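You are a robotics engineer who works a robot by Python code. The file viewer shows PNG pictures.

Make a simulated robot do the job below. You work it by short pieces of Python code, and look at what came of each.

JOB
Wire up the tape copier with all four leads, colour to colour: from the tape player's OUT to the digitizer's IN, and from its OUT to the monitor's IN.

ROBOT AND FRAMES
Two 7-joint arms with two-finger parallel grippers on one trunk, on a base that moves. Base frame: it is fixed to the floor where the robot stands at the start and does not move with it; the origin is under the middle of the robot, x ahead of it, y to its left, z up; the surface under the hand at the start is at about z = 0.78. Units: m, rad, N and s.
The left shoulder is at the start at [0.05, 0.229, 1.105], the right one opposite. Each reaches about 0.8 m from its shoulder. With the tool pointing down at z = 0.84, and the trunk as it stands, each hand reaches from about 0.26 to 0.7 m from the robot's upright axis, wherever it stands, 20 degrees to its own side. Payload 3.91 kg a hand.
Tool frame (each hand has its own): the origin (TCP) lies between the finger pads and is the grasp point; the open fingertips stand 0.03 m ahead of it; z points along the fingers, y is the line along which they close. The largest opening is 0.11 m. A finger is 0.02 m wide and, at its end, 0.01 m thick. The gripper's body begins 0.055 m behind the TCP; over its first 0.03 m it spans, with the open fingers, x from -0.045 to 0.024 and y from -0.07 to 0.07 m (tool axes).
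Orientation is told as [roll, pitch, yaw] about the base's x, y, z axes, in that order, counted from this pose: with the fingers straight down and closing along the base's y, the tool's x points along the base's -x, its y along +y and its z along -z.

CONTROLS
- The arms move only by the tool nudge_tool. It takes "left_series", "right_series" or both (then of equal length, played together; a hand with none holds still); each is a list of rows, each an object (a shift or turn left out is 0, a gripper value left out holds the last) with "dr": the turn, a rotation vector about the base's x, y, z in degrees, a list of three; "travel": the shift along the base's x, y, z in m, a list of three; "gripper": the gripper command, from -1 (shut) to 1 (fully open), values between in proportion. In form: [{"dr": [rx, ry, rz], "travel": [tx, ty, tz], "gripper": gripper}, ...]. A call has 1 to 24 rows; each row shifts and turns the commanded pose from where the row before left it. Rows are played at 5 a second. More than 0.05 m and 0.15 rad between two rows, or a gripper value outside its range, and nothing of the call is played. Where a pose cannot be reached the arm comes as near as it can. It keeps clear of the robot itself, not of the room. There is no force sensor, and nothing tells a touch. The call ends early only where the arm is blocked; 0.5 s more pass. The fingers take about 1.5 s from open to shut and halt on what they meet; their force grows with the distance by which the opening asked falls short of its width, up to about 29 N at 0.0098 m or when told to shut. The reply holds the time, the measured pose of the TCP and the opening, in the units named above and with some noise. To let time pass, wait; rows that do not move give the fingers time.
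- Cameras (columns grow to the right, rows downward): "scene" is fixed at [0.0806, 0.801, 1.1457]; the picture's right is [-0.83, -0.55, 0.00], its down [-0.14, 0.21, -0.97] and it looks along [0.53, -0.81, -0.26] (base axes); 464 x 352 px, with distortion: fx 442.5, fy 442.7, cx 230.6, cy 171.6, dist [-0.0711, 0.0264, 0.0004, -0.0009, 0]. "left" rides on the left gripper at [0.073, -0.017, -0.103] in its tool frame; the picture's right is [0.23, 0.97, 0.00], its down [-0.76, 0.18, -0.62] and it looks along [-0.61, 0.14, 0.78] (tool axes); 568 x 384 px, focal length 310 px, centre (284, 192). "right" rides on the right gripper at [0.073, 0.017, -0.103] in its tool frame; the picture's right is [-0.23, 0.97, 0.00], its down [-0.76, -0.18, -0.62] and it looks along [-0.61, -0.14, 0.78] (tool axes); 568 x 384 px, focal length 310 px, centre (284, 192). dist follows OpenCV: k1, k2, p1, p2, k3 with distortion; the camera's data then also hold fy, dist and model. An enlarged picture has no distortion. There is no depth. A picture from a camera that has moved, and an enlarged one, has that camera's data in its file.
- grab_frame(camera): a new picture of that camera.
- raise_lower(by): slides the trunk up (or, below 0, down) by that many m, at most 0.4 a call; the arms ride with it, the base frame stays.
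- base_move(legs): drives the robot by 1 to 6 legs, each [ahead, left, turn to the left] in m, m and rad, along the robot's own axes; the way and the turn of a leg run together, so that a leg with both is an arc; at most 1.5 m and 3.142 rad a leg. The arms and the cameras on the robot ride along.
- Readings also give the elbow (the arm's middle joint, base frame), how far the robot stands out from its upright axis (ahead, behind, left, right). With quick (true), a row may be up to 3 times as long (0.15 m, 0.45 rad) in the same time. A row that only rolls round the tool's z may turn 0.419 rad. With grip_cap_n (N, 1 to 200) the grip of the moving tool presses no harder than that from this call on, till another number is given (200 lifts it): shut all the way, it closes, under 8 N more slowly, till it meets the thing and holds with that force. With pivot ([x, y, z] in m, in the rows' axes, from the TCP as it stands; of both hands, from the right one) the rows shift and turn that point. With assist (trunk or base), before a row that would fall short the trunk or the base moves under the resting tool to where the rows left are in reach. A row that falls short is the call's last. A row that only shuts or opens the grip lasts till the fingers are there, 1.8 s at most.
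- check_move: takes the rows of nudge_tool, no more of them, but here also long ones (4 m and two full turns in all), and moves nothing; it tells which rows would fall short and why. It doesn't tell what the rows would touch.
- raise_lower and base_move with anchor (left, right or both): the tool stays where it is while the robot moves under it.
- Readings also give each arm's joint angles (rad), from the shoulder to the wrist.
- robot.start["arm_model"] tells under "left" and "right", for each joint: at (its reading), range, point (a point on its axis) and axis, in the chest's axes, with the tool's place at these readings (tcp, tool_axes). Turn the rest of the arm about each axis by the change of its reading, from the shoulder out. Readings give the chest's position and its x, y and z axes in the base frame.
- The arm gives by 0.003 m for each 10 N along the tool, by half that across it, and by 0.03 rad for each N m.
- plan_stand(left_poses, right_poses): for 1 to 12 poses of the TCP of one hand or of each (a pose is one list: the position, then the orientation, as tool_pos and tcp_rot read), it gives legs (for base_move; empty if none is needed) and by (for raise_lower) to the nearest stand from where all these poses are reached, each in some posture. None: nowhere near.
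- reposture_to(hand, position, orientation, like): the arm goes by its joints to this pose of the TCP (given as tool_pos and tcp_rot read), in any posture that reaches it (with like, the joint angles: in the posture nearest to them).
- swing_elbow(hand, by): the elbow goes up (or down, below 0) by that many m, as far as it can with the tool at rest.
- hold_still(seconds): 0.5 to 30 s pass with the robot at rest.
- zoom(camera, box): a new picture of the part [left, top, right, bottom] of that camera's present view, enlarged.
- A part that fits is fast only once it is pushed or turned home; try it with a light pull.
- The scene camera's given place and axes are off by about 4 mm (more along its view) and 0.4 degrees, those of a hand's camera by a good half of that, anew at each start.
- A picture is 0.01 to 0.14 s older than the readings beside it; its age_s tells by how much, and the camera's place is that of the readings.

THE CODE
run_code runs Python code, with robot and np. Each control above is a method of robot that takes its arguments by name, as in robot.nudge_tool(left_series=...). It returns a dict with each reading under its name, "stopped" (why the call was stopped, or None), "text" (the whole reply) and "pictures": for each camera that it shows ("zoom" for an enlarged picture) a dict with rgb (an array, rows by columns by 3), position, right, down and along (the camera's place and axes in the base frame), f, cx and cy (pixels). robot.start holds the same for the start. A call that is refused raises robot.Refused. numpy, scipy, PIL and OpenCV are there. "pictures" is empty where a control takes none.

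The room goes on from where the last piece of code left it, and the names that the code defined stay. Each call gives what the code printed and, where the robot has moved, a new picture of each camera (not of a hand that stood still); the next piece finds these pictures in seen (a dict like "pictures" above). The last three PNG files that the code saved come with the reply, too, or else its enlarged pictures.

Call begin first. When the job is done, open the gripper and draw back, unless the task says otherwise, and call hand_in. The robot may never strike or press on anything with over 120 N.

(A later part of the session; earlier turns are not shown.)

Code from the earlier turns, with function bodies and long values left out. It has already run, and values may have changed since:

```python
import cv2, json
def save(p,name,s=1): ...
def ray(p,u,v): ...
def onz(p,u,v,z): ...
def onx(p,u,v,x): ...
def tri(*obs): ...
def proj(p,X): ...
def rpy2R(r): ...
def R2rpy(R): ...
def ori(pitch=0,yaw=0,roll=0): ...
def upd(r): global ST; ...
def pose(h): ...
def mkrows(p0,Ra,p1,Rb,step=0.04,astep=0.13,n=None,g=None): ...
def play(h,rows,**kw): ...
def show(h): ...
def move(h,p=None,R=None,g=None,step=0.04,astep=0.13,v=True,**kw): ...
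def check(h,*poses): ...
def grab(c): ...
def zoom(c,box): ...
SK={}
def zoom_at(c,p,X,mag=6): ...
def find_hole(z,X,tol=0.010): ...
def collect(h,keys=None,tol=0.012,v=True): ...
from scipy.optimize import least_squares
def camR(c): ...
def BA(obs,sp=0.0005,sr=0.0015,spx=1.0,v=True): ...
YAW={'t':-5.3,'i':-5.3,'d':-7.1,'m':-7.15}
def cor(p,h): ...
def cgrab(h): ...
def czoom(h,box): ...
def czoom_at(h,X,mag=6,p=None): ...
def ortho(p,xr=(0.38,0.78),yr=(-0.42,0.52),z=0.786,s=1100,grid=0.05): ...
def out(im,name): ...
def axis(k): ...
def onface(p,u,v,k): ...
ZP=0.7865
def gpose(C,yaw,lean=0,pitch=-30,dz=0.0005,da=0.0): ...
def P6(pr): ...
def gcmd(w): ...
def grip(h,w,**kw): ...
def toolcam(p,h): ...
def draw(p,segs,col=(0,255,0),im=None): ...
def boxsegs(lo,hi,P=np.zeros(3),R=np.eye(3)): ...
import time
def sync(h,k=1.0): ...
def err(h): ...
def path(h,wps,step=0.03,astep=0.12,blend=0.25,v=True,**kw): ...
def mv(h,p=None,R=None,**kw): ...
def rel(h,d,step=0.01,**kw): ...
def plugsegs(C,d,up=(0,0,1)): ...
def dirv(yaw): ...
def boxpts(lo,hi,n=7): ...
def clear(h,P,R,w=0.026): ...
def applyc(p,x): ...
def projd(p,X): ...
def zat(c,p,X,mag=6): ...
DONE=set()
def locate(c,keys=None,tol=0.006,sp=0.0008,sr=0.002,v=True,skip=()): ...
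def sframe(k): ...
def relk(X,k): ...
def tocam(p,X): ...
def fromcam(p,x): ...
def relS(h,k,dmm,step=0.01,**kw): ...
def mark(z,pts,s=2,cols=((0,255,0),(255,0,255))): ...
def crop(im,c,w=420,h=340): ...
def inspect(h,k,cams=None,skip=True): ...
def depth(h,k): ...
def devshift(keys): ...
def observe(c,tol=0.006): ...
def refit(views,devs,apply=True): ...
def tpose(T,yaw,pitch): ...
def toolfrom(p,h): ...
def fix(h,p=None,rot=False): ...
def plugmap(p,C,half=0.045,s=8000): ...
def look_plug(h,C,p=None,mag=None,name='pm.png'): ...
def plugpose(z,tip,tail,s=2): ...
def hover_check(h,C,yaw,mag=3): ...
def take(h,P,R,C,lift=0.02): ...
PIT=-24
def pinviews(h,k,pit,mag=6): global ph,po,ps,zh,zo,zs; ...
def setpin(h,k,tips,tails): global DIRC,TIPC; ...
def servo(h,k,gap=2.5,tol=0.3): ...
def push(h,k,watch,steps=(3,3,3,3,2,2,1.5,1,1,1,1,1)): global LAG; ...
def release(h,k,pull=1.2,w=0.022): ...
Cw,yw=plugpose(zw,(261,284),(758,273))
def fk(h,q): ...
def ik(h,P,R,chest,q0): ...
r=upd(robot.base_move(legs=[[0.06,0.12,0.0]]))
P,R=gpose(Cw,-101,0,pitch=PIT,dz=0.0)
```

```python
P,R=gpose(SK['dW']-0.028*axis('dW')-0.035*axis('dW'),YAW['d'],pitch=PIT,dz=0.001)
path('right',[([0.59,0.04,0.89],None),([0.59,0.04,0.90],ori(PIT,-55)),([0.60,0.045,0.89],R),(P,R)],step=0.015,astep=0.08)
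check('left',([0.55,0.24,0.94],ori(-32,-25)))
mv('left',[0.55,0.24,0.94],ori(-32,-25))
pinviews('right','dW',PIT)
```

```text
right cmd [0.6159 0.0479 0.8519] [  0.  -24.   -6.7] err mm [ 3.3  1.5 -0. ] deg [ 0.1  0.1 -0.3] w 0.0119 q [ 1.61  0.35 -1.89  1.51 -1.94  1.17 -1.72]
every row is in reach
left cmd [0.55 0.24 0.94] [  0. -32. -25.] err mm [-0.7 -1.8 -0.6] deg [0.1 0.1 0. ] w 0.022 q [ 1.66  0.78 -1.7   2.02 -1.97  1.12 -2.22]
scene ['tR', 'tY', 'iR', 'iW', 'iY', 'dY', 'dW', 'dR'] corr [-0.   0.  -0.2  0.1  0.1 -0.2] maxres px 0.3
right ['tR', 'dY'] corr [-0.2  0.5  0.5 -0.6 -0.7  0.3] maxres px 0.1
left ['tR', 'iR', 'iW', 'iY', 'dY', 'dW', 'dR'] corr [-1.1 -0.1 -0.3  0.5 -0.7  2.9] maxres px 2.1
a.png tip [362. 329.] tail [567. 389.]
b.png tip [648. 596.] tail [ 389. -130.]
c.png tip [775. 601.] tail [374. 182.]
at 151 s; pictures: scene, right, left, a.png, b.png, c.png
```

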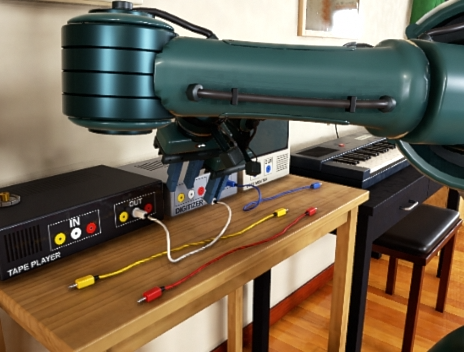

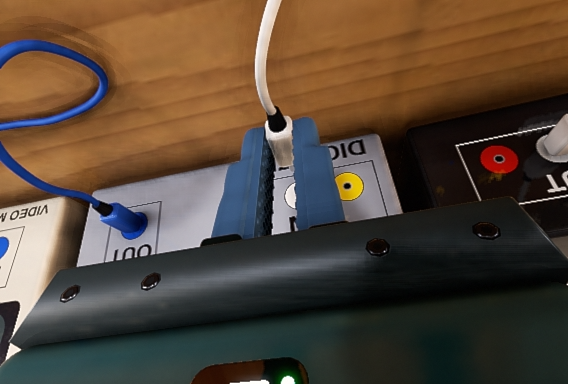

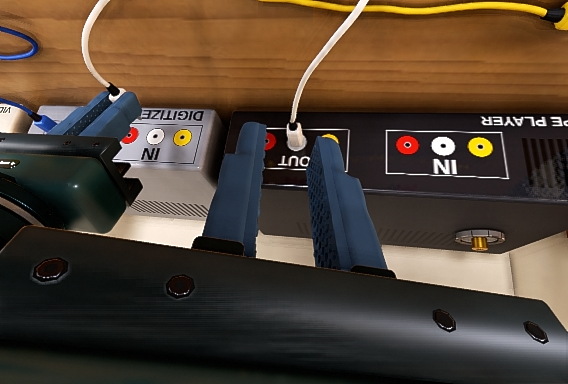

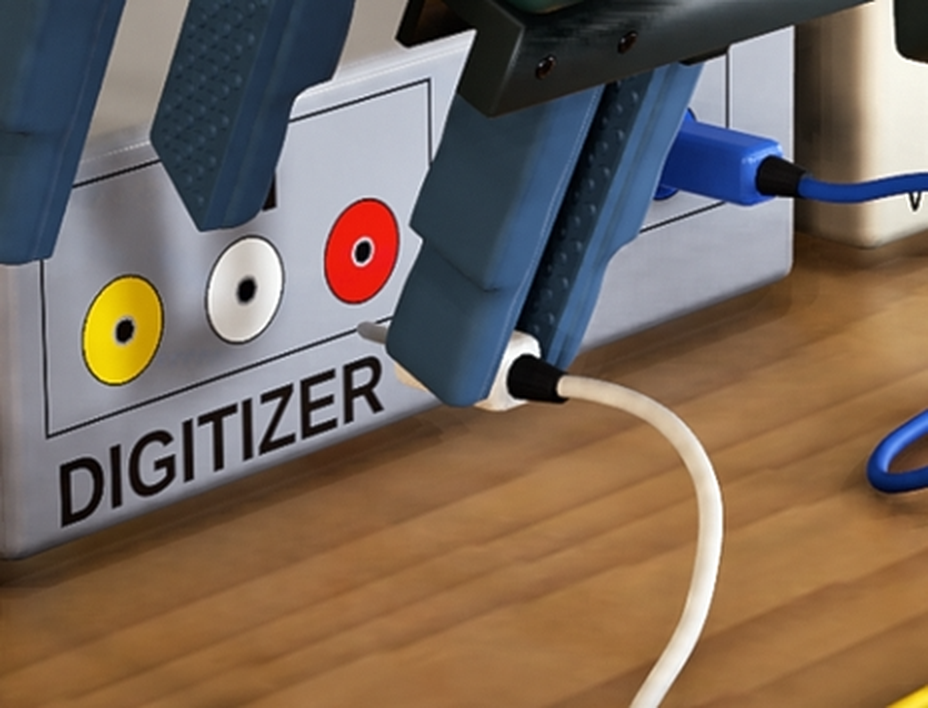

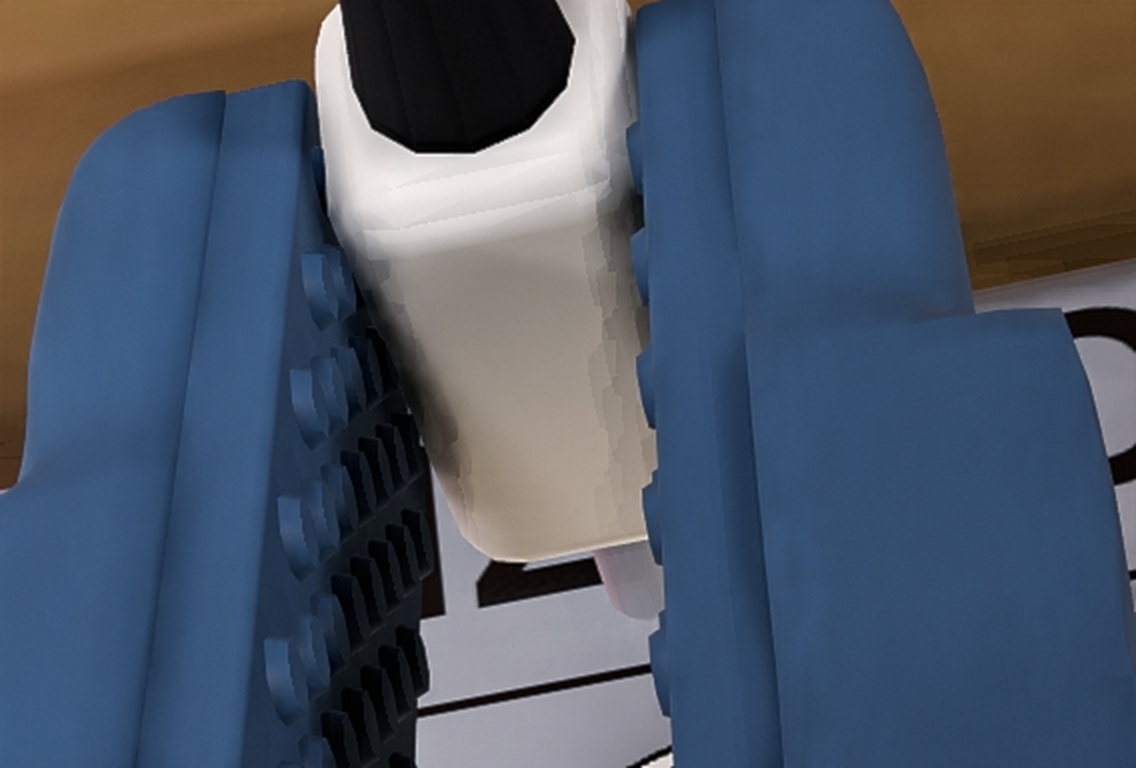

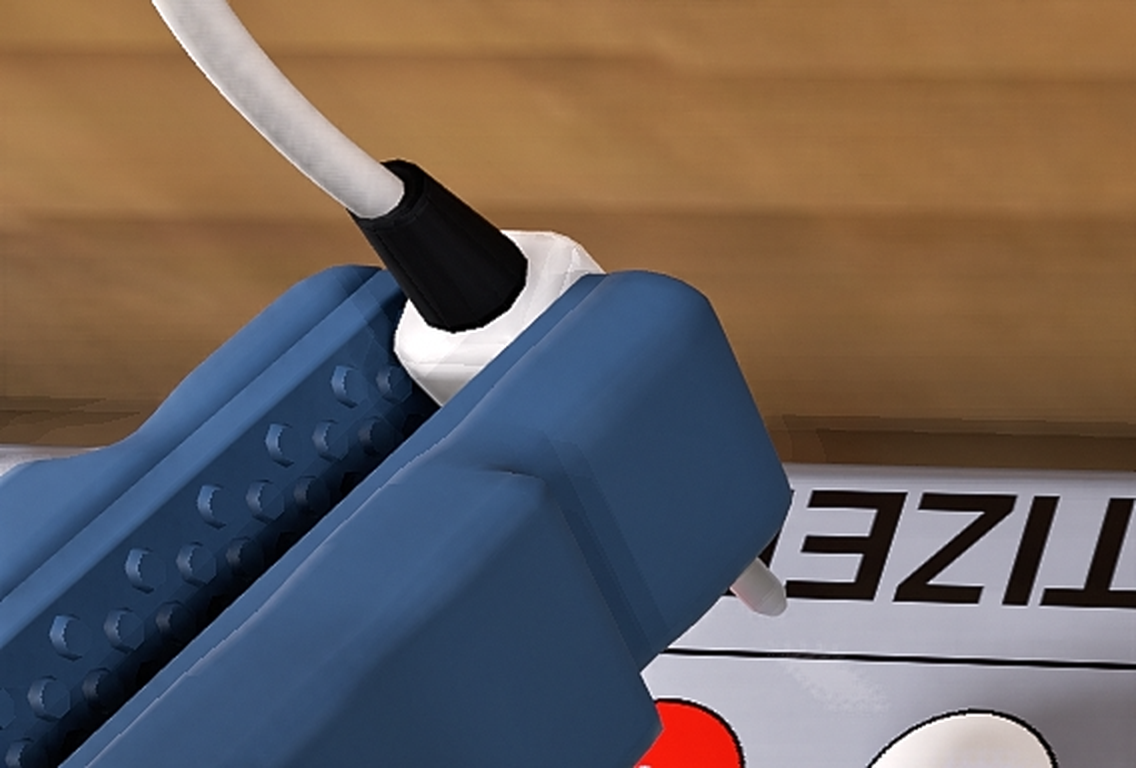

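```python
setpin('right','dW',dict(s=(360,329),h=(644,600),o=(774,604)),dict(s=(563,387),o=(380,187)))
servo('right','dW',tol=0.45)
```

```text
tip [-31.67   1.44  -0.48] [0.12 0.06 0.13] tail [-84.37   2.94   0.38] [0.2 0.2] len 0.0527 yaw,up -1.63 -0.93
tip in tool [-0.0257 -0.0003  0.0427]
[-6.39  0.1  -1.88]
[-2.24 -0.64  0.2 ]
[-2.92  0.21  0.43]
right ['tR', 'dY'] corr [-1.5  0.6  0.1 -0.3 -1.4  2.4] maxres px 0.2
tip rel dW [-2.92  0.21  0.43]
at 153 s; pictures: scene, right, insp.png
```

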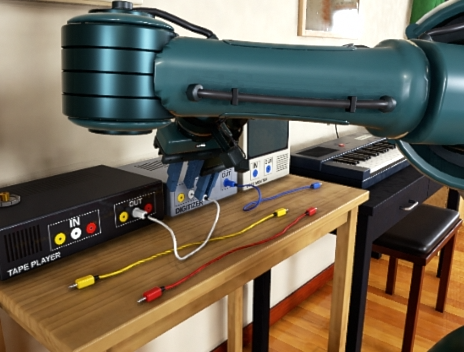

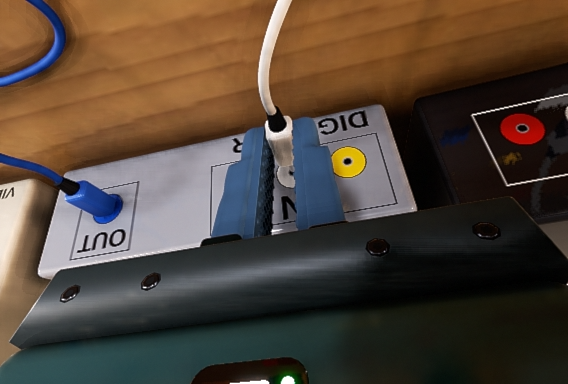

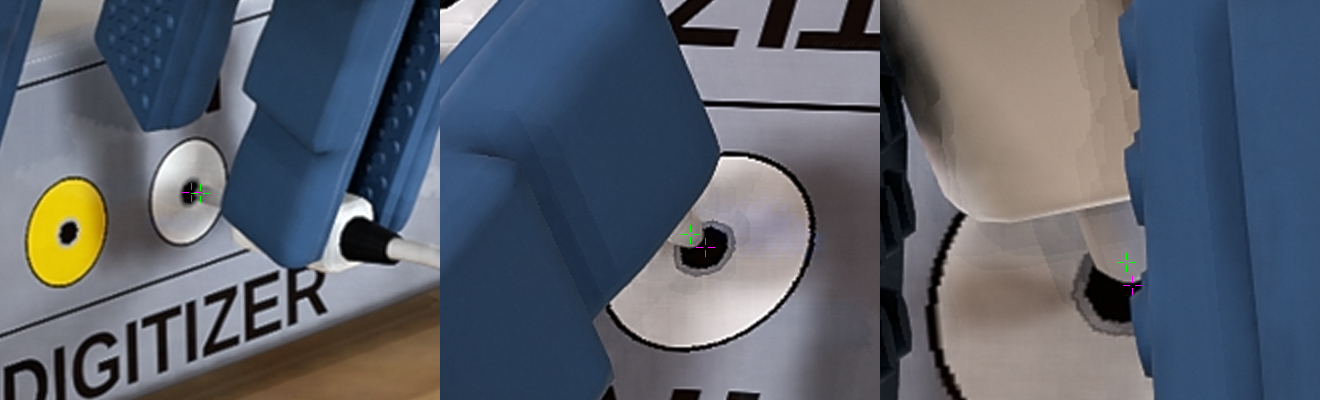

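```python
push('right','dW',['dY'])
```

```text
cmd 0.1 [0.43 1.19 0.11] lag -0.3 dev 0.0
cmd 3.1 [ 2.87 -0.16 -0.15] lag 0.2 dev 0.1
cmd 6.1 [ 4.55 -0.13 -0.21] lag 1.5 dev 0.1
cmd 9.1 [ 7.56 -0.16 -0.31] lag 1.5 dev 0.0
cmd 11.1 [ 8.06 -0.2  -0.11] lag 3.0 dev 0.0
cmd 13.1 [ 9.08 -0.19 -0.13] lag 4.0 dev 0.1
cmd 14.6 [11.31 -0.2  -0.3 ] lag 3.3 dev 0.0
cmd 15.6 [12.13 -0.23 -0.26] lag 3.4 dev 0.0
cmd 16.6 [12.22 -0.22 -0.26] lag 4.4 dev 0.0
cmd 17.6 [13.69 -0.26 -0.2 ] lag 3.9 dev 0.0
cmd 18.6 [13.61 -0.27 -0.15] lag 5.0 dev 0.0
right ['tR', 'dY'] corr [ 0.6 -0.2  0.4  0.4 -0.1  2.6] maxres px 0.3
tip rel dW [13.61 -0.27 -0.15]
at 159 s; pictures: scene, right, insp.png
```

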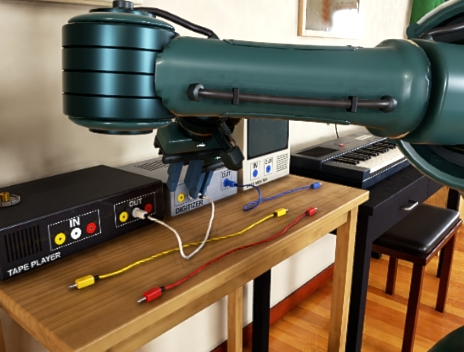

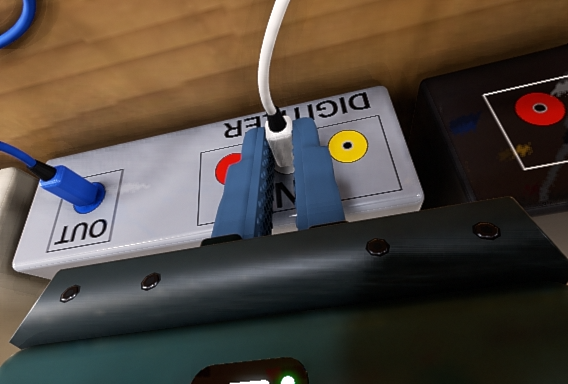

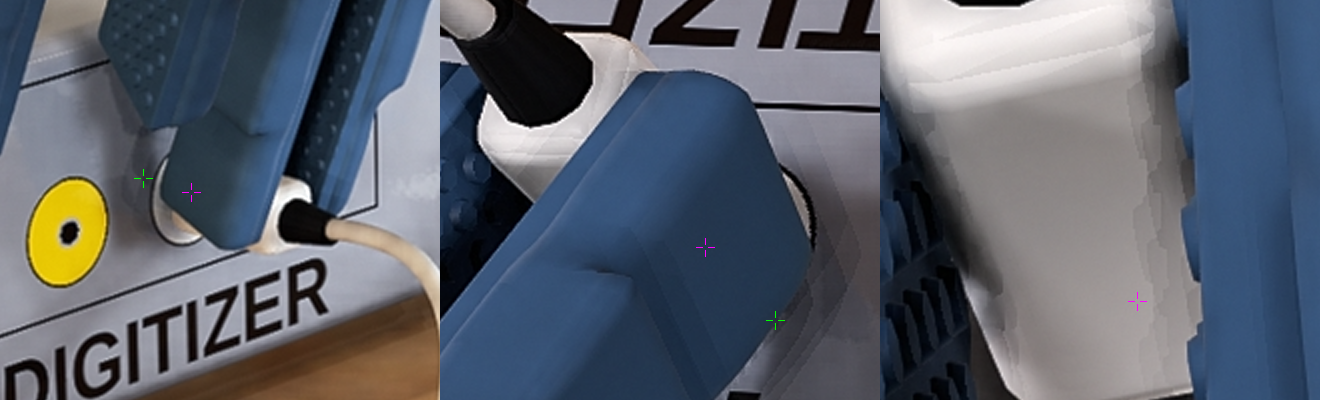

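```python
def more(h,k,watch,s_=1.0):
    global LAG
    r0=depth(h,k);relS(h,k,[s_,0,0],v=False);r1=depth(h,k);LAG+=s_-(r1[0]-r0[0]);print(r1,'lag',round(LAG,1),devshift(watch))
more('right','dW',['dY'])
release('right','dW')
```

```text
[13.78 -0.22 -0.35] lag 5.8 {'dY': [-0.3, -0.1]}
after light pull [13.7  -0.26 -0.18]
right width 0.015
right width 0.0218
right cmd [0.6513 0.0431 0.8886] [  0.  -24.   -6.8] err mm [ 4.1  1.  -0.6] deg [ 0.   0.1 -0.2] w 0.0218 q [ 1.65  0.32 -1.84  1.36 -1.85  1.19 -1.88]
at 163 s; pictures: scene, right, a.png
```

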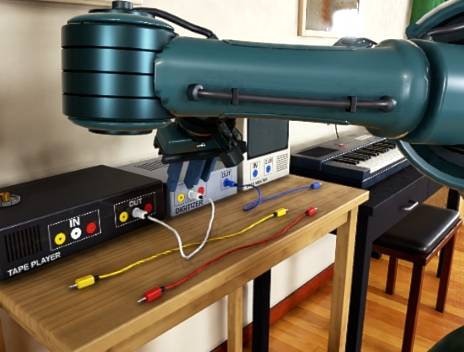

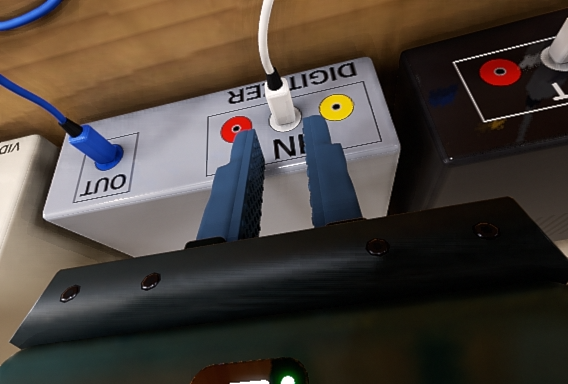

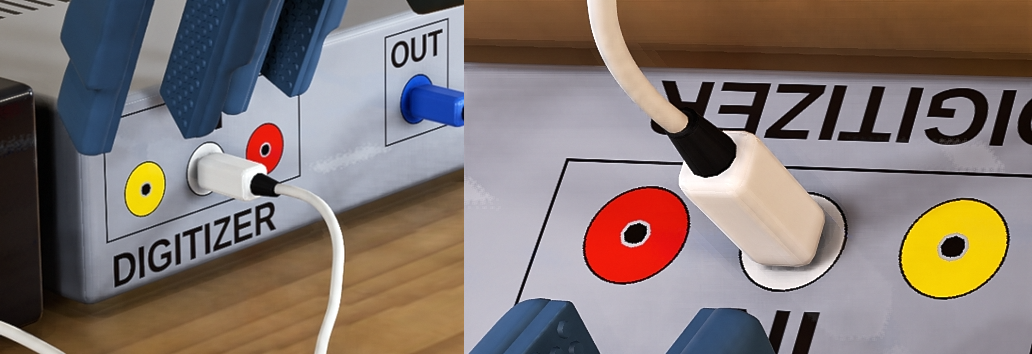

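```python
PPM=8
def facept(k,lat,dz): return SK[k]+sframe(k)@np.array([0,lat,dz])/1000
def rectify(z,k,lat0,lat1,z0,z1):
    la=lat1-(np.arange(int(round((lat1-lat0)*PPM)))+0.5)/PPM;zz=z1-(np.arange(int(round((z1-z0)*PPM)))+0.5)/PPM
    LL,ZZ=np.meshgrid(la,zz);Xw=SK[k]+np.stack([0*LL,LL,ZZ],-1)@sframe(k).T/1000
    D_=Xw-z['position'];w=D_@z['along'];u=z['cx']+z['f']*(D_@z['right'])/w-0.5;v=z['cy']+z['f']*(D_@z['down'])/w-0.5
    H,W=z['rgb'].shape[:2];ok=(u>1)&(u<W-2)&(v>1)&(v<H-2)
    return cv2.remap(np.ascontiguousarray(z['rgb']).astype(np.uint8),u.astype(np.float32),v.astype(np.float32),cv2.INTER_LINEAR),ok
def faceimg(c,p,k,lat0,lat1,z0=-36,z1=40):
    im=None
    for lc in np.arange(lat0+15,lat1+15,30):
        for zc in (-18,20):
            z=zat(c,p,facept(k,lc,zc),4)
            if z is None: continue
            r,ok=rectify(z,k,lat0,lat1,z0,z1)
            if im is None: im=np.zeros_like(r)
            im[ok]=r[ok]
    return im
def gray(im): return cv2.GaussianBlur(im.astype(np.float32).mean(2),(0,0),1.5)
def ncc(img,tpl):
    m=cv2.matchTemplate(img,tpl,cv2.TM_CCOEFF_NORMED);_,s,_,(x,y)=cv2.minMaxLoc(m)
    if not(0<x<m.shape[1]-1 and 0<y<m.shape[0]-1): return 0,0,0
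    dx=0.5*(m[y,x-1]-m[y,x+1])/(m[y,x-1]-2*m[y,x]+m[y,x+1]);dy=0.5*(m[y-1,x]-m[y+1,x])/(m[y-1,x]-2*m[y,x]+m[y+1,x])
    return s,x+dx-(m.shape[1]-1)/2,y+dy-(m.shape[0]-1)/2
vs=[observe('right'),observe('left'),observe('scene')]
mv('left',[0.55,0.30,0.93],ori(-38,-15));mv('right',[0.55,-0.04,0.92],ori(-45,0));grip('right',0.11);grip('left',0.11)
vs+=[observe('right'),observe('left')]
refit(vs,['dig'])
pr=locate('right');pl=locate('left')
FA={'dW':(faceimg('right',pr,'dW',-150,60),-150,60),'mI':(faceimg('right',pr,'mI',-85,35),-85,35),'tW':(faceimg('left',pl,'tW',-60,200),-60,200)}
for k in FA: out(cv2.resize(FA[k][0],None,fx=.6,fy=.6,interpolation=cv2.INTER_AREA),k+'.png')
```

```text
left cmd [0.55 0.3  0.93] [  0. -38. -15.] err mm [ 0.6 -1.   1.5] deg [-0.2  0.2 -0.2] w 0.022 q [ 1.61  0.97 -1.71  2.13 -2.18  1.09 -2.07]
right cmd [ 0.55 -0.04  0.92] [  0. -45.   0.] err mm [ 4.7 -0.6  0.7] deg [0.2 0.  0.1] w 0.0218 q [ 1.76  0.8  -1.97  2.16 -2.44  1.2  -1.52]
right width 0.1102
left width 0.11
[('right', 3), ('left', 6), ('scene', 7), ('right', 5), ('left', 7)] maxres 3.4
dig shift mm [0.34 0.04] deg -0.16
right ['tR', 'dY', 'dR', 'mI', 'mO'] corr [-0.2 -0.  -0.2  0.  -1.1  0.7] maxres px 0.3
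left ['tR', 'tY', 'iR', 'iW', 'iY', 'dY', 'dR'] corr [ 0.5  0.3 -0.2 -0.2 -0.4  0.7] maxres px 0.2
at 169 s; pictures: scene, right, left, dW.png, mI.png, tW.png
```

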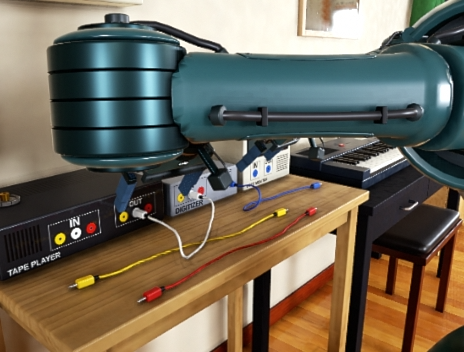

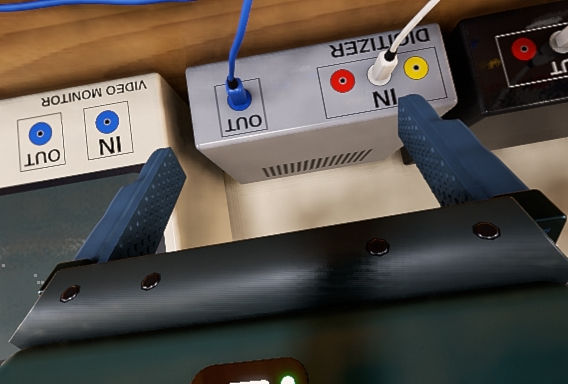

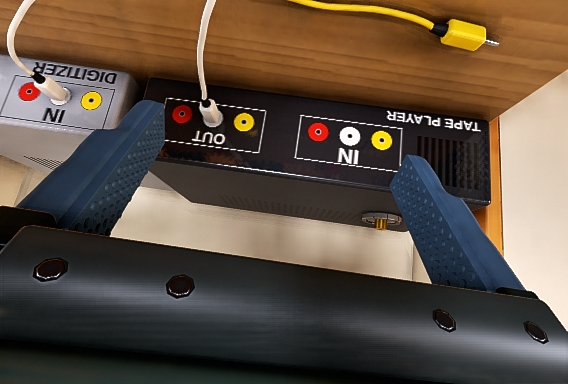

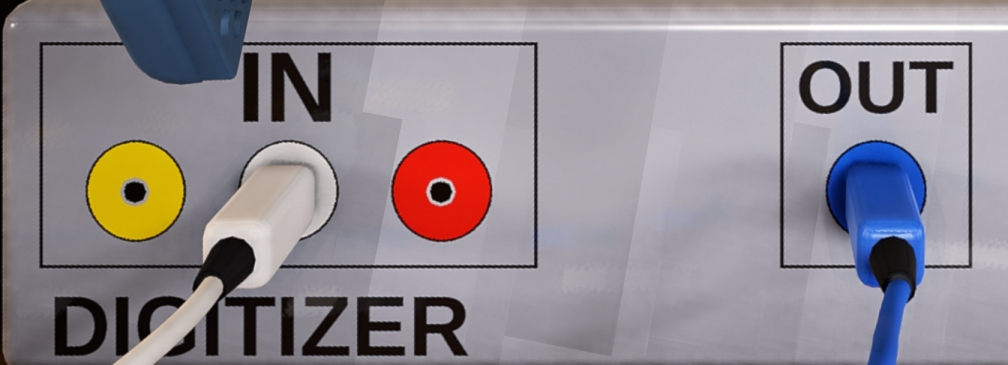

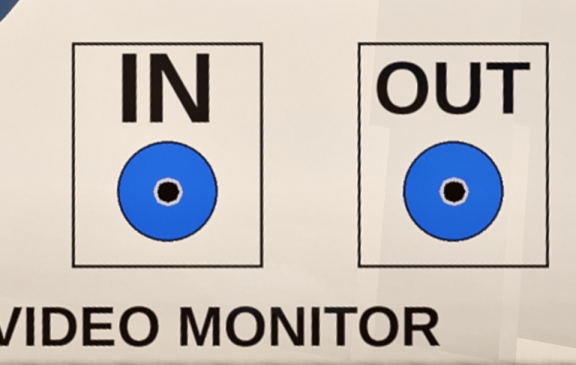

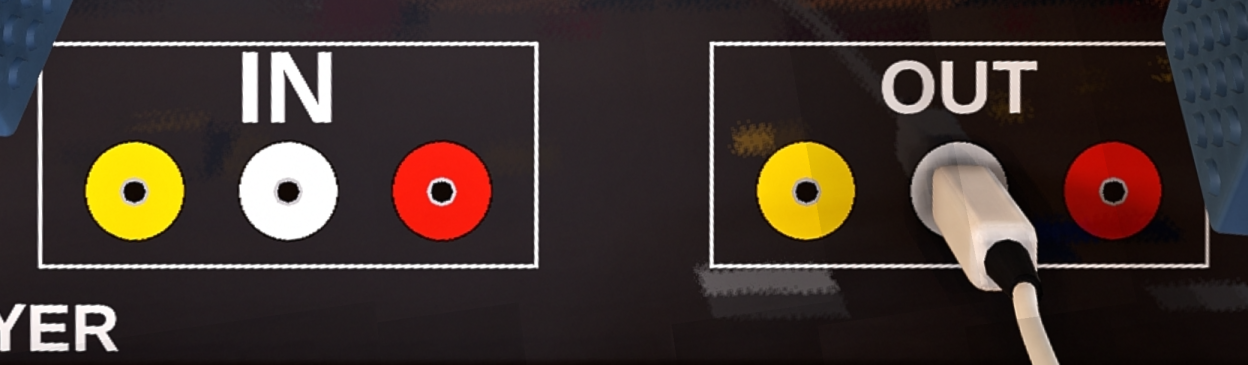

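```python
LM=[]
def addlm(k,pts,half=5,shift=0):
    im,lat0,lat1=FA[k];g=gray(im);r=half*PPM
    for u,v in pts:
        x=int(round(u/0.6));y=int(round(v/0.6))
        LM.append(dict(k=k,lat=lat1-x/PPM+shift,dz=40-y/PPM,tpl=g[y-r:y+r,x-r:x+r].copy(),half=half))
addlm('dW',[(41,43),(537,43),(41,267),(537,267),(75,325),(445,325),(782,43),(971,43),(782,267),(820,87),(310,87)])
addlm('mI',[(73,43),(262,43),(73,267),(262,267),(359,43),(548,267),(140,326),(425,326)])
addlm('tW',[(537,43),(537,267),(711,43),(711,267),(1208,267),(1020,85),(905,87)])
addlm('tW',[(537,43)],shift=-139.85)
def lmobs(c,p,near=None,maxn=12):
    ob=[];L=[(facept(l['k'],l['lat'],l['dz']),l) for l in LM]
    if near is not None: L=sorted([x for x in L if np.linalg.norm(x[0]-SK[near])<0.17],key=lambda x:np.linalg.norm(x[0]-SK[near]))
    for X_,l in L:
        z=zat(c,p,X_,6 if c=='scene' else 5)
        if z is None: continue
        hh=l['half']+3
        r,ok=rectify(z,l['k'],l['lat']-hh,l['lat']+hh,l['dz']-hh,l['dz']+hh)
        if not ok.all(): continue
        s,dx,dy=ncc(gray(r),l['tpl'])
        if s<0.88: continue
        uv=proj(z,facept(l['k'],l['lat']-dx/PPM,l['dz']-dy/PPM))
        ob.append((l,{a_:z[a_] for a_ in z if a_!='rgb'},uv))
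        if len(ob)>=maxn: break
    return ob
def lpos(k,P_=None):
    if isinstance(k,str): return SK[k]
    return facept(k['k'],k['lat'],k['dz'])
def locate(c,keys=None,tol=0.006,sp=0.0008,sr=0.002,v=True,skip=(),near=None):
    p=cgrab(c);ob=[]
    if near is None and skip: near=skip[0]
    for k in (keys or SK):
        if k in DONE or k in skip: continue
        z=zat(c,p,SK[k])
        if z is None: continue
        f=find_hole(z,SK[k],tol)
        if f is not None and f[2]<20: ob.append((k,z,f))
    n1=len(ob)
    if c!='scene' and n1<5: ob+=lmobs(c,p,near,8)
    if not ob:
        print(c,'no landmarks');return p
    def res(x):
        return np.concatenate([np.concatenate([(proj(applyc(z,x),lpos(k))-f[:2])/(0.7 if isinstance(k,str) else 1.0) for k,z,f in ob]),x/np.array([sp]*3+[sr]*3)])
    s=least_squares(res,np.zeros(6),x_scale=1e-3,loss='soft_l1',f_scale=2)
    if v: print(c,[k for k,_,_ in ob[:n1]],'+%d marks'%(len(ob)-n1),'corr',(s.x*1000).round(1),'maxres',(np.abs(s.fun[:-6]).max()).round(1))
    q=applyc(p,s.x);q['x']=s.x;return q
t0=time.time()
for c_ in ('left','right'):
    p=locate(c_)
    print([(l['k'],round(l['lat']),round(l['dz']),(proj(z,lpos(l))-uv).round(1).tolist()) for l,z,uv in lmobs(c_,p,maxn=30)])
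print(time.time()-t0)
grip('right',0.026);grip('left',0.026)
mv('right',[0.47,-0.03,1.0],ori(-5,0));mv('left',[0.56,0.38,0.95],ori(-10,0))
pl,pr=locate('left'),locate('right')
out(np.vstack([ortho(pl),ortho(pr)]),'map.png')
zy=look_plug('left',[0.624,0.403,ZP],pl)
```

```text
left ['tR', 'tY', 'iR', 'iW', 'iY', 'dY', 'dR'] +0 marks corr [ 0.5  0.3 -0.2 -0.2 -0.4  0.7] maxres 0.4
[('dW', 52, -16, [-2.9, -0.4]), ('dW', -52, -16, [-2.2, -0.3]), ('dW', 44, -28, [-3.0, -0.3]), ('dW', -33, -28, [-2.3, -0.3]), ('dW', -5, 22, [-2.1, 0.1]), ('tW', 88, 31, [0.0, 0.0]), ('tW', 88, -16, [-0.0, 0.0]), ('tW', 52, 31, [-0.0, 0.0]), ('tW', 52, -16, [0.1, 0.0]), ('tW', -52, -16, [-0.0, -0.0]), ('tW', -12, 22, [0.0, 0.0]), ('tW', 12, 22, [0.0, 0.0])]
right ['tR', 'dY', 'dR', 'mI', 'mO'] +0 marks corr [-0.2 -0.  -0.2  0.  -1.   0.7] maxres 0.4
[('dW', 52, 31, [0.0, -0.0]), ('dW', -52, 31, [-0.1, 0.0]), ('dW', 52, -16, [-0.1, -0.0]), ('dW', -52, -16, [0.0, 0.0]), ('dW', 44, -28, [-0.1, 0.0]), ('dW', -33, -28, [0.0, 0.0]), ('dW', -103, 31, [-0.0, 0.0]), ('dW', -142, 31, [-0.0, -0.0]), ('dW', -103, -16, [0.0, 0.0]), ('dW', -111, 22, [-0.0, -0.0]), ('dW', -5, 22, [0.0, 0.0]), ('mI', 20, 31, [0.1, 0.0]), ('mI', -20, 31, [0.0, -0.0]), ('mI', 20, -16, [-0.0, 0.0]), ('mI', -20, -16, [0.0, -0.0]), ('mI', -40, 31, [0.1, 0.0]), ('mI', -79, -16, [-0.0, -0.0]), ('mI', 6, -28, [-0.0, -0.0]), ('mI', -54, -28, [-0.0, 0.0]), ('tW', -52, -16, [2.4, -0.5]), ('tW', -52, 31, [2.1, -0.3])]
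37.05569577217102
right width 0.0265
left width 0.026
right cmd [ 0.47 -0.03  1.  ] [ 0. -5.  0.] err mm [2.4 3.4 0.9] deg [-0.   0.1  0.3] w 0.0265 q [ 1.97  0.74 -1.77  1.99 -1.36  1.49 -1.93]
left cmd [0.56 0.38 0.95] [  0. -10.   0.] err mm [ 1.4 -0.4 -1.2] deg [-0.2  0.1  0. ] w 0.026 q [ 1.71  0.92 -1.67  1.75 -1.61  1.45 -2.31]
left ['tR', 'tY', 'iR'] +5 marks corr [ 0.   0.2  0.  -0.9  0.   0.1] maxres 0.6
right ['tR', 'dY', 'mI', 'mO'] +8 marks corr [-0.1 -0.4  0.6  1.5  1.9  3.5] maxres 0.6
at 175 s; pictures: scene, right, left, map.png, pm.png
```

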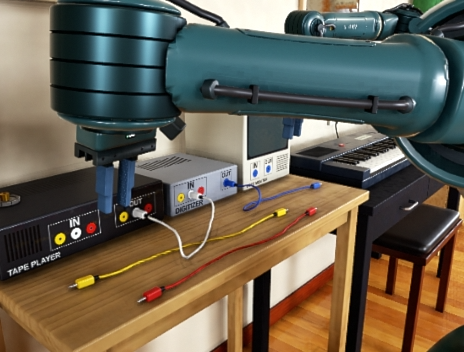

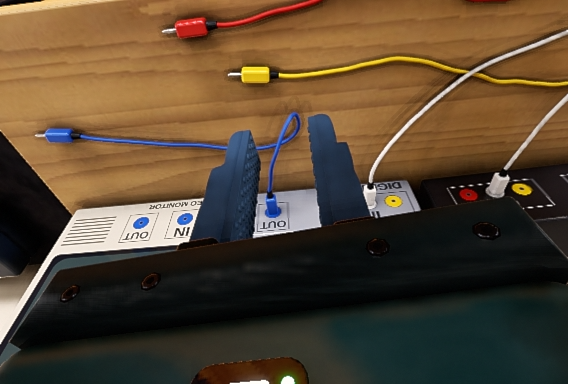

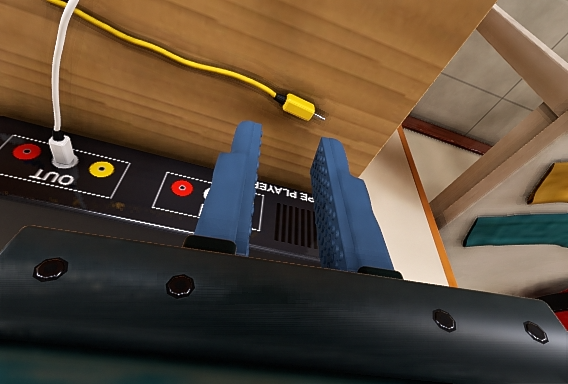

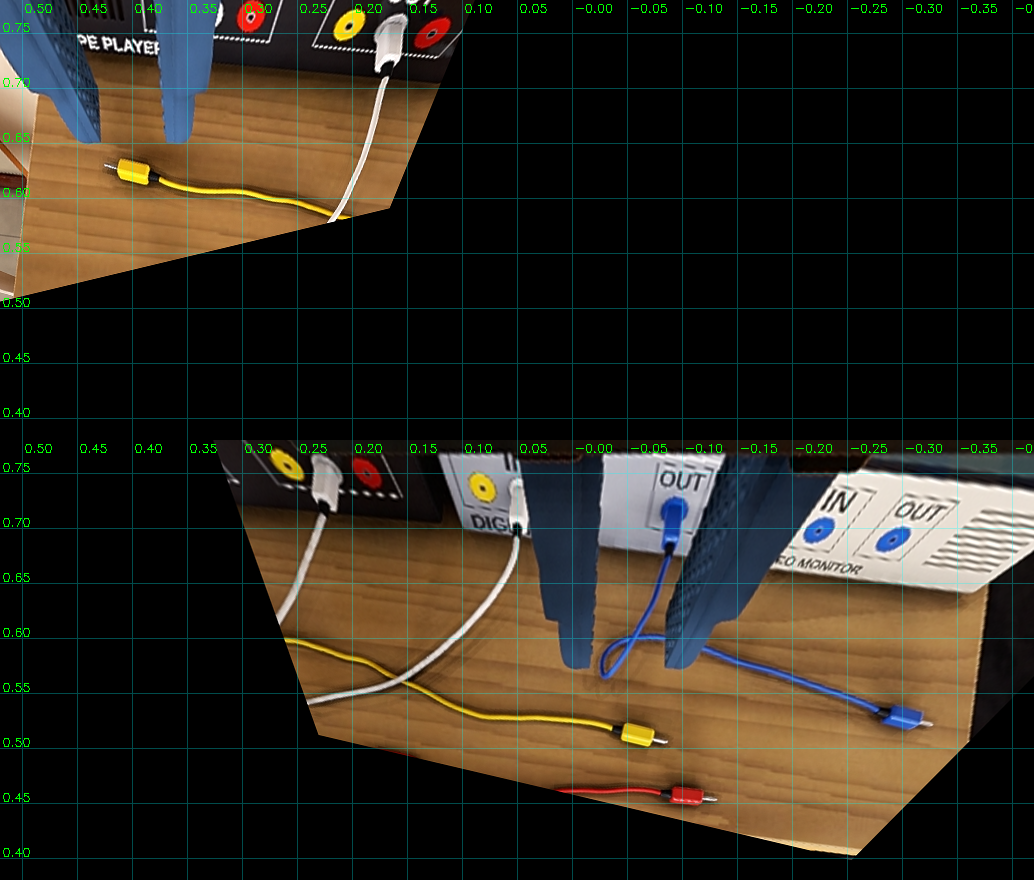

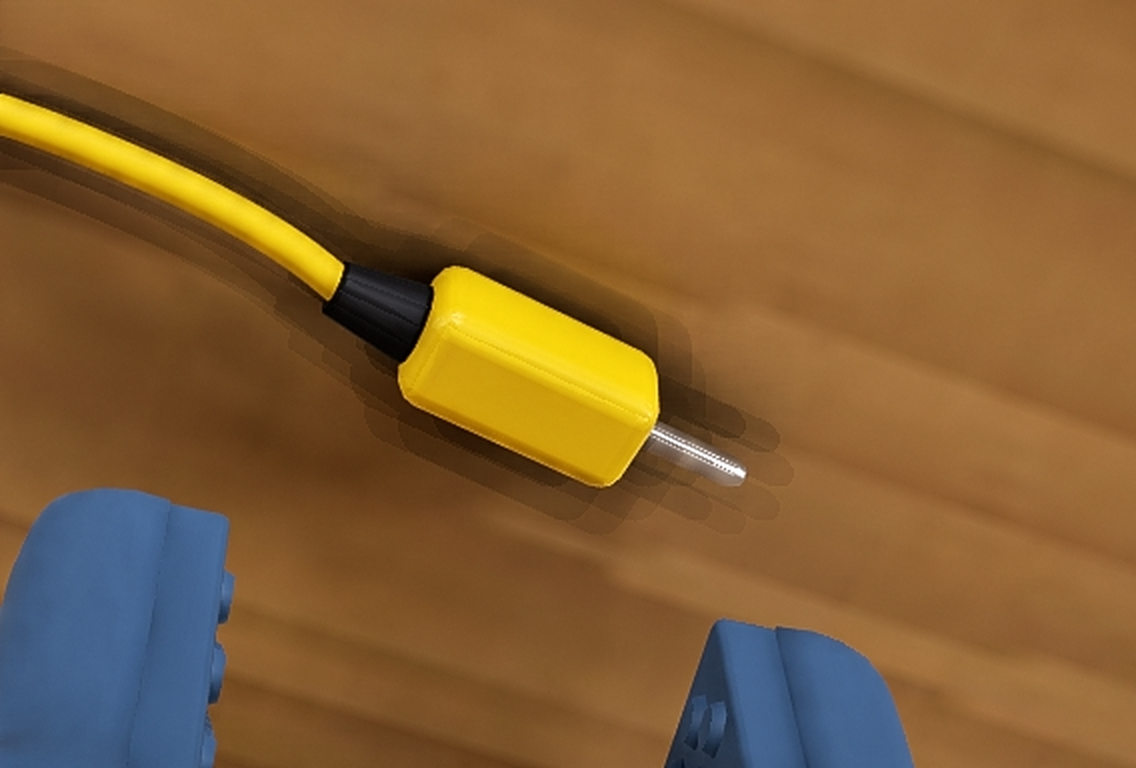

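```python
Cy,yy_=plugpose(zy,(744,476),(335,286))
fix('left',pl)
P,R=gpose(Cy,yy_,0,pitch=PIT,dz=0.0)
print(clear('left',P,R,0.026))
path('left',[([0.59,0.39,0.92],ori(-22,40)),(P+[-0.01,0,0.08],R),(P+[0,0,0.022],R)],step=0.02)
z=hover_check('left',Cy,yy_)
```

```text
C [0.6235 0.3984 0.7865] yaw 76.3 len 0.0516
fix mm [-0.8 -1.2 -1.5] deg [-0.13  0.03  0.02]
{'body': (34.9, 'tape'), 'wrist': (68.2, 'tape'), 'cam': (76.2, 'table'), 'fing': (2.9, 'table')}
left cmd [0.6206 0.3865 0.8359] [  0.  -24.   76.3] err mm [0.1 1.1 1.7] deg [0.1 0.3 0.1] w 0.026 q [ 1.52  0.55 -1.81  1.32 -1.9   1.53 -0.99]
left no landmarks
fix mm [1.1 0.1 1.6] deg [ 0.04  0.18 -0.06]
at 178 s; pictures: scene, left, a.png
```

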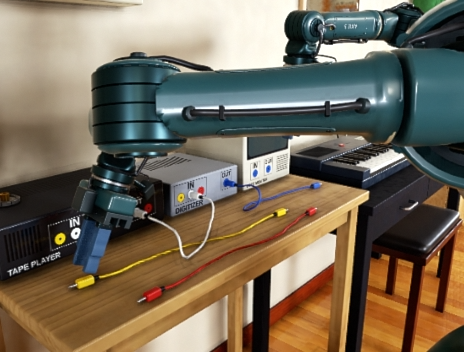

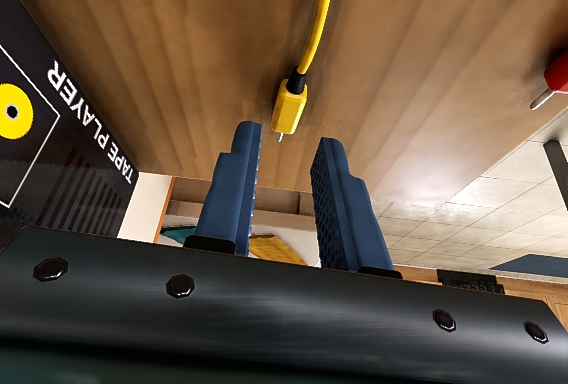

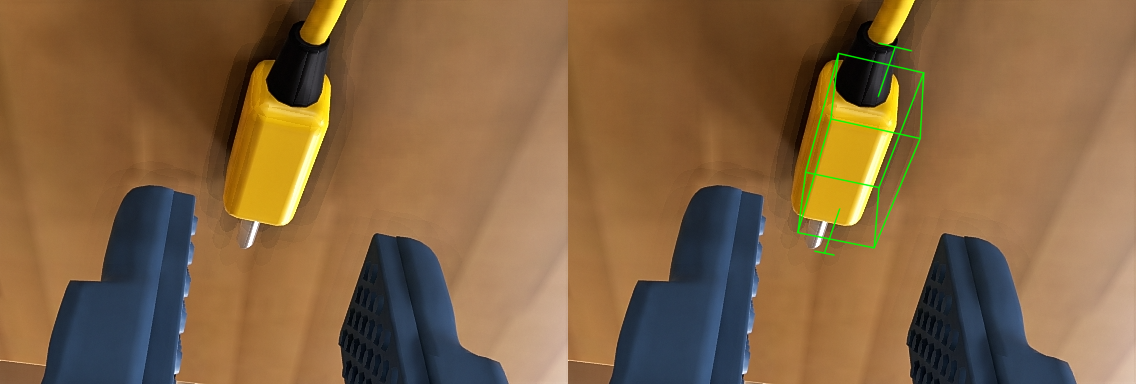

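```python
take('left',P-0.0018*R[:,1],R,Cy)
```

```text
left cmd [0.6223 0.3861 0.8139] [  0.  -24.   76.3] err mm [-1.5  1.5  0.2] deg [0.1 0.3 0.1] w 0.026 q [ 1.48  0.54 -1.82  1.29 -1.92  1.49 -0.98]
left width 0.0171
left width 0.012
left cmd [0.6223 0.3861 0.8339] [  0.  -24.   76.3] err mm [-0.4  1.   0.8] deg [0.1 0.3 0.1] w 0.012 q [ 1.51  0.55 -1.81  1.31 -1.91  1.53 -0.99]
at 182 s; pictures: scene, left, a.png, b.png
```

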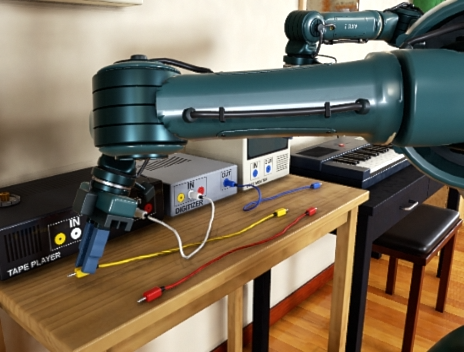

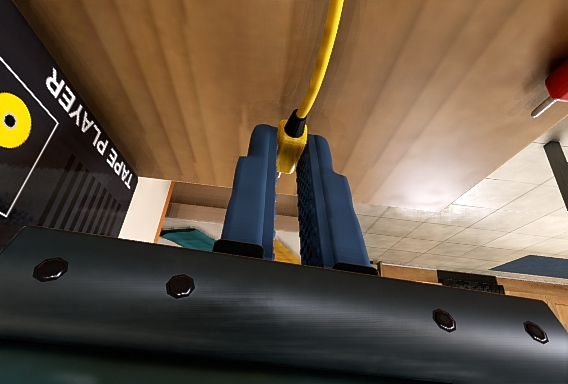

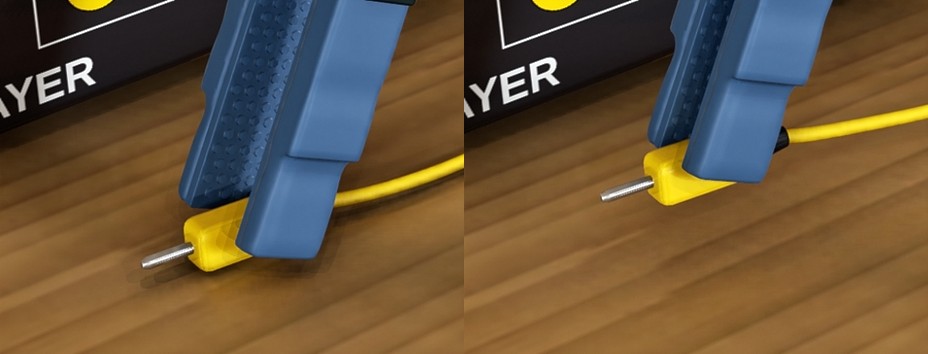

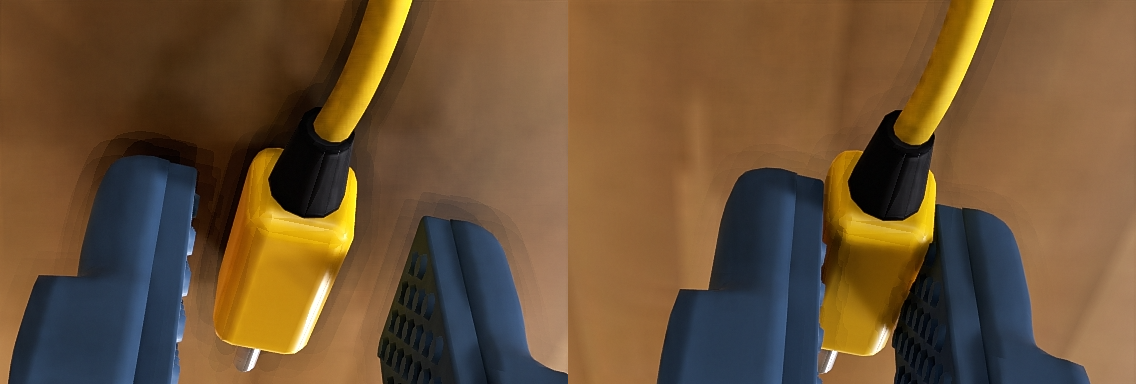

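```python
P,R=gpose(SK['tY']-0.028*axis('tY')-0.028*axis('tY'),YAW['t'],pitch=PIT,dz=0.001)
path('left',[([0.62,0.37,0.87],None),([0.63,0.33,0.885],ori(PIT,30)),([0.635,0.28,0.88],R),(P+[0,0.01,0.012],R),(P,R)],step=0.012,astep=0.08)
mv('right',[0.56,0.0,0.93],ori(-32,27))
pinviews('left','tY',PIT)
```

```text
left cmd [0.6449 0.2334 0.8517] [  0.  -24.   -5.3] err mm [-0.4  2.8 -0.5] deg [-0.1 -0.   0.2] w 0.012 q [ 1.54  0.48 -1.78  1.47 -1.94  1.1  -2.11]
right cmd [0.56 0.   0.93] [  0. -32.  27.] err mm [2.1 1.1 0.3] deg [ 0.2 -0.   0.2] w 0.0265 q [ 1.76  0.78 -1.86  1.97 -1.93  0.98 -2.27]
scene ['tY', 'iR', 'iW', 'iY', 'dY'] +0 marks corr [-0.   0.  -0.1  0.1  0.1 -0.2] maxres 0.4
left ['tR', 'iR', 'iW', 'iY'] +6 marks corr [ 2.6  0.4 -0.5  1.4 -4.2 -0.1] maxres 2.2
right ['tR', 'tY', 'dY', 'dR'] +8 marks corr [-0.7  0.3 -0.4 -0.4 -1.  -0.2] maxres 0.5
a.png tip [361. 312.] tail [573. 389.]
b.png tip [488. 593.] tail [ 771. -150.]
c.png tip [312. 559.] tail [821. 223.]
at 190 s; pictures: scene, right, left, a.png, b.png, c.png
```

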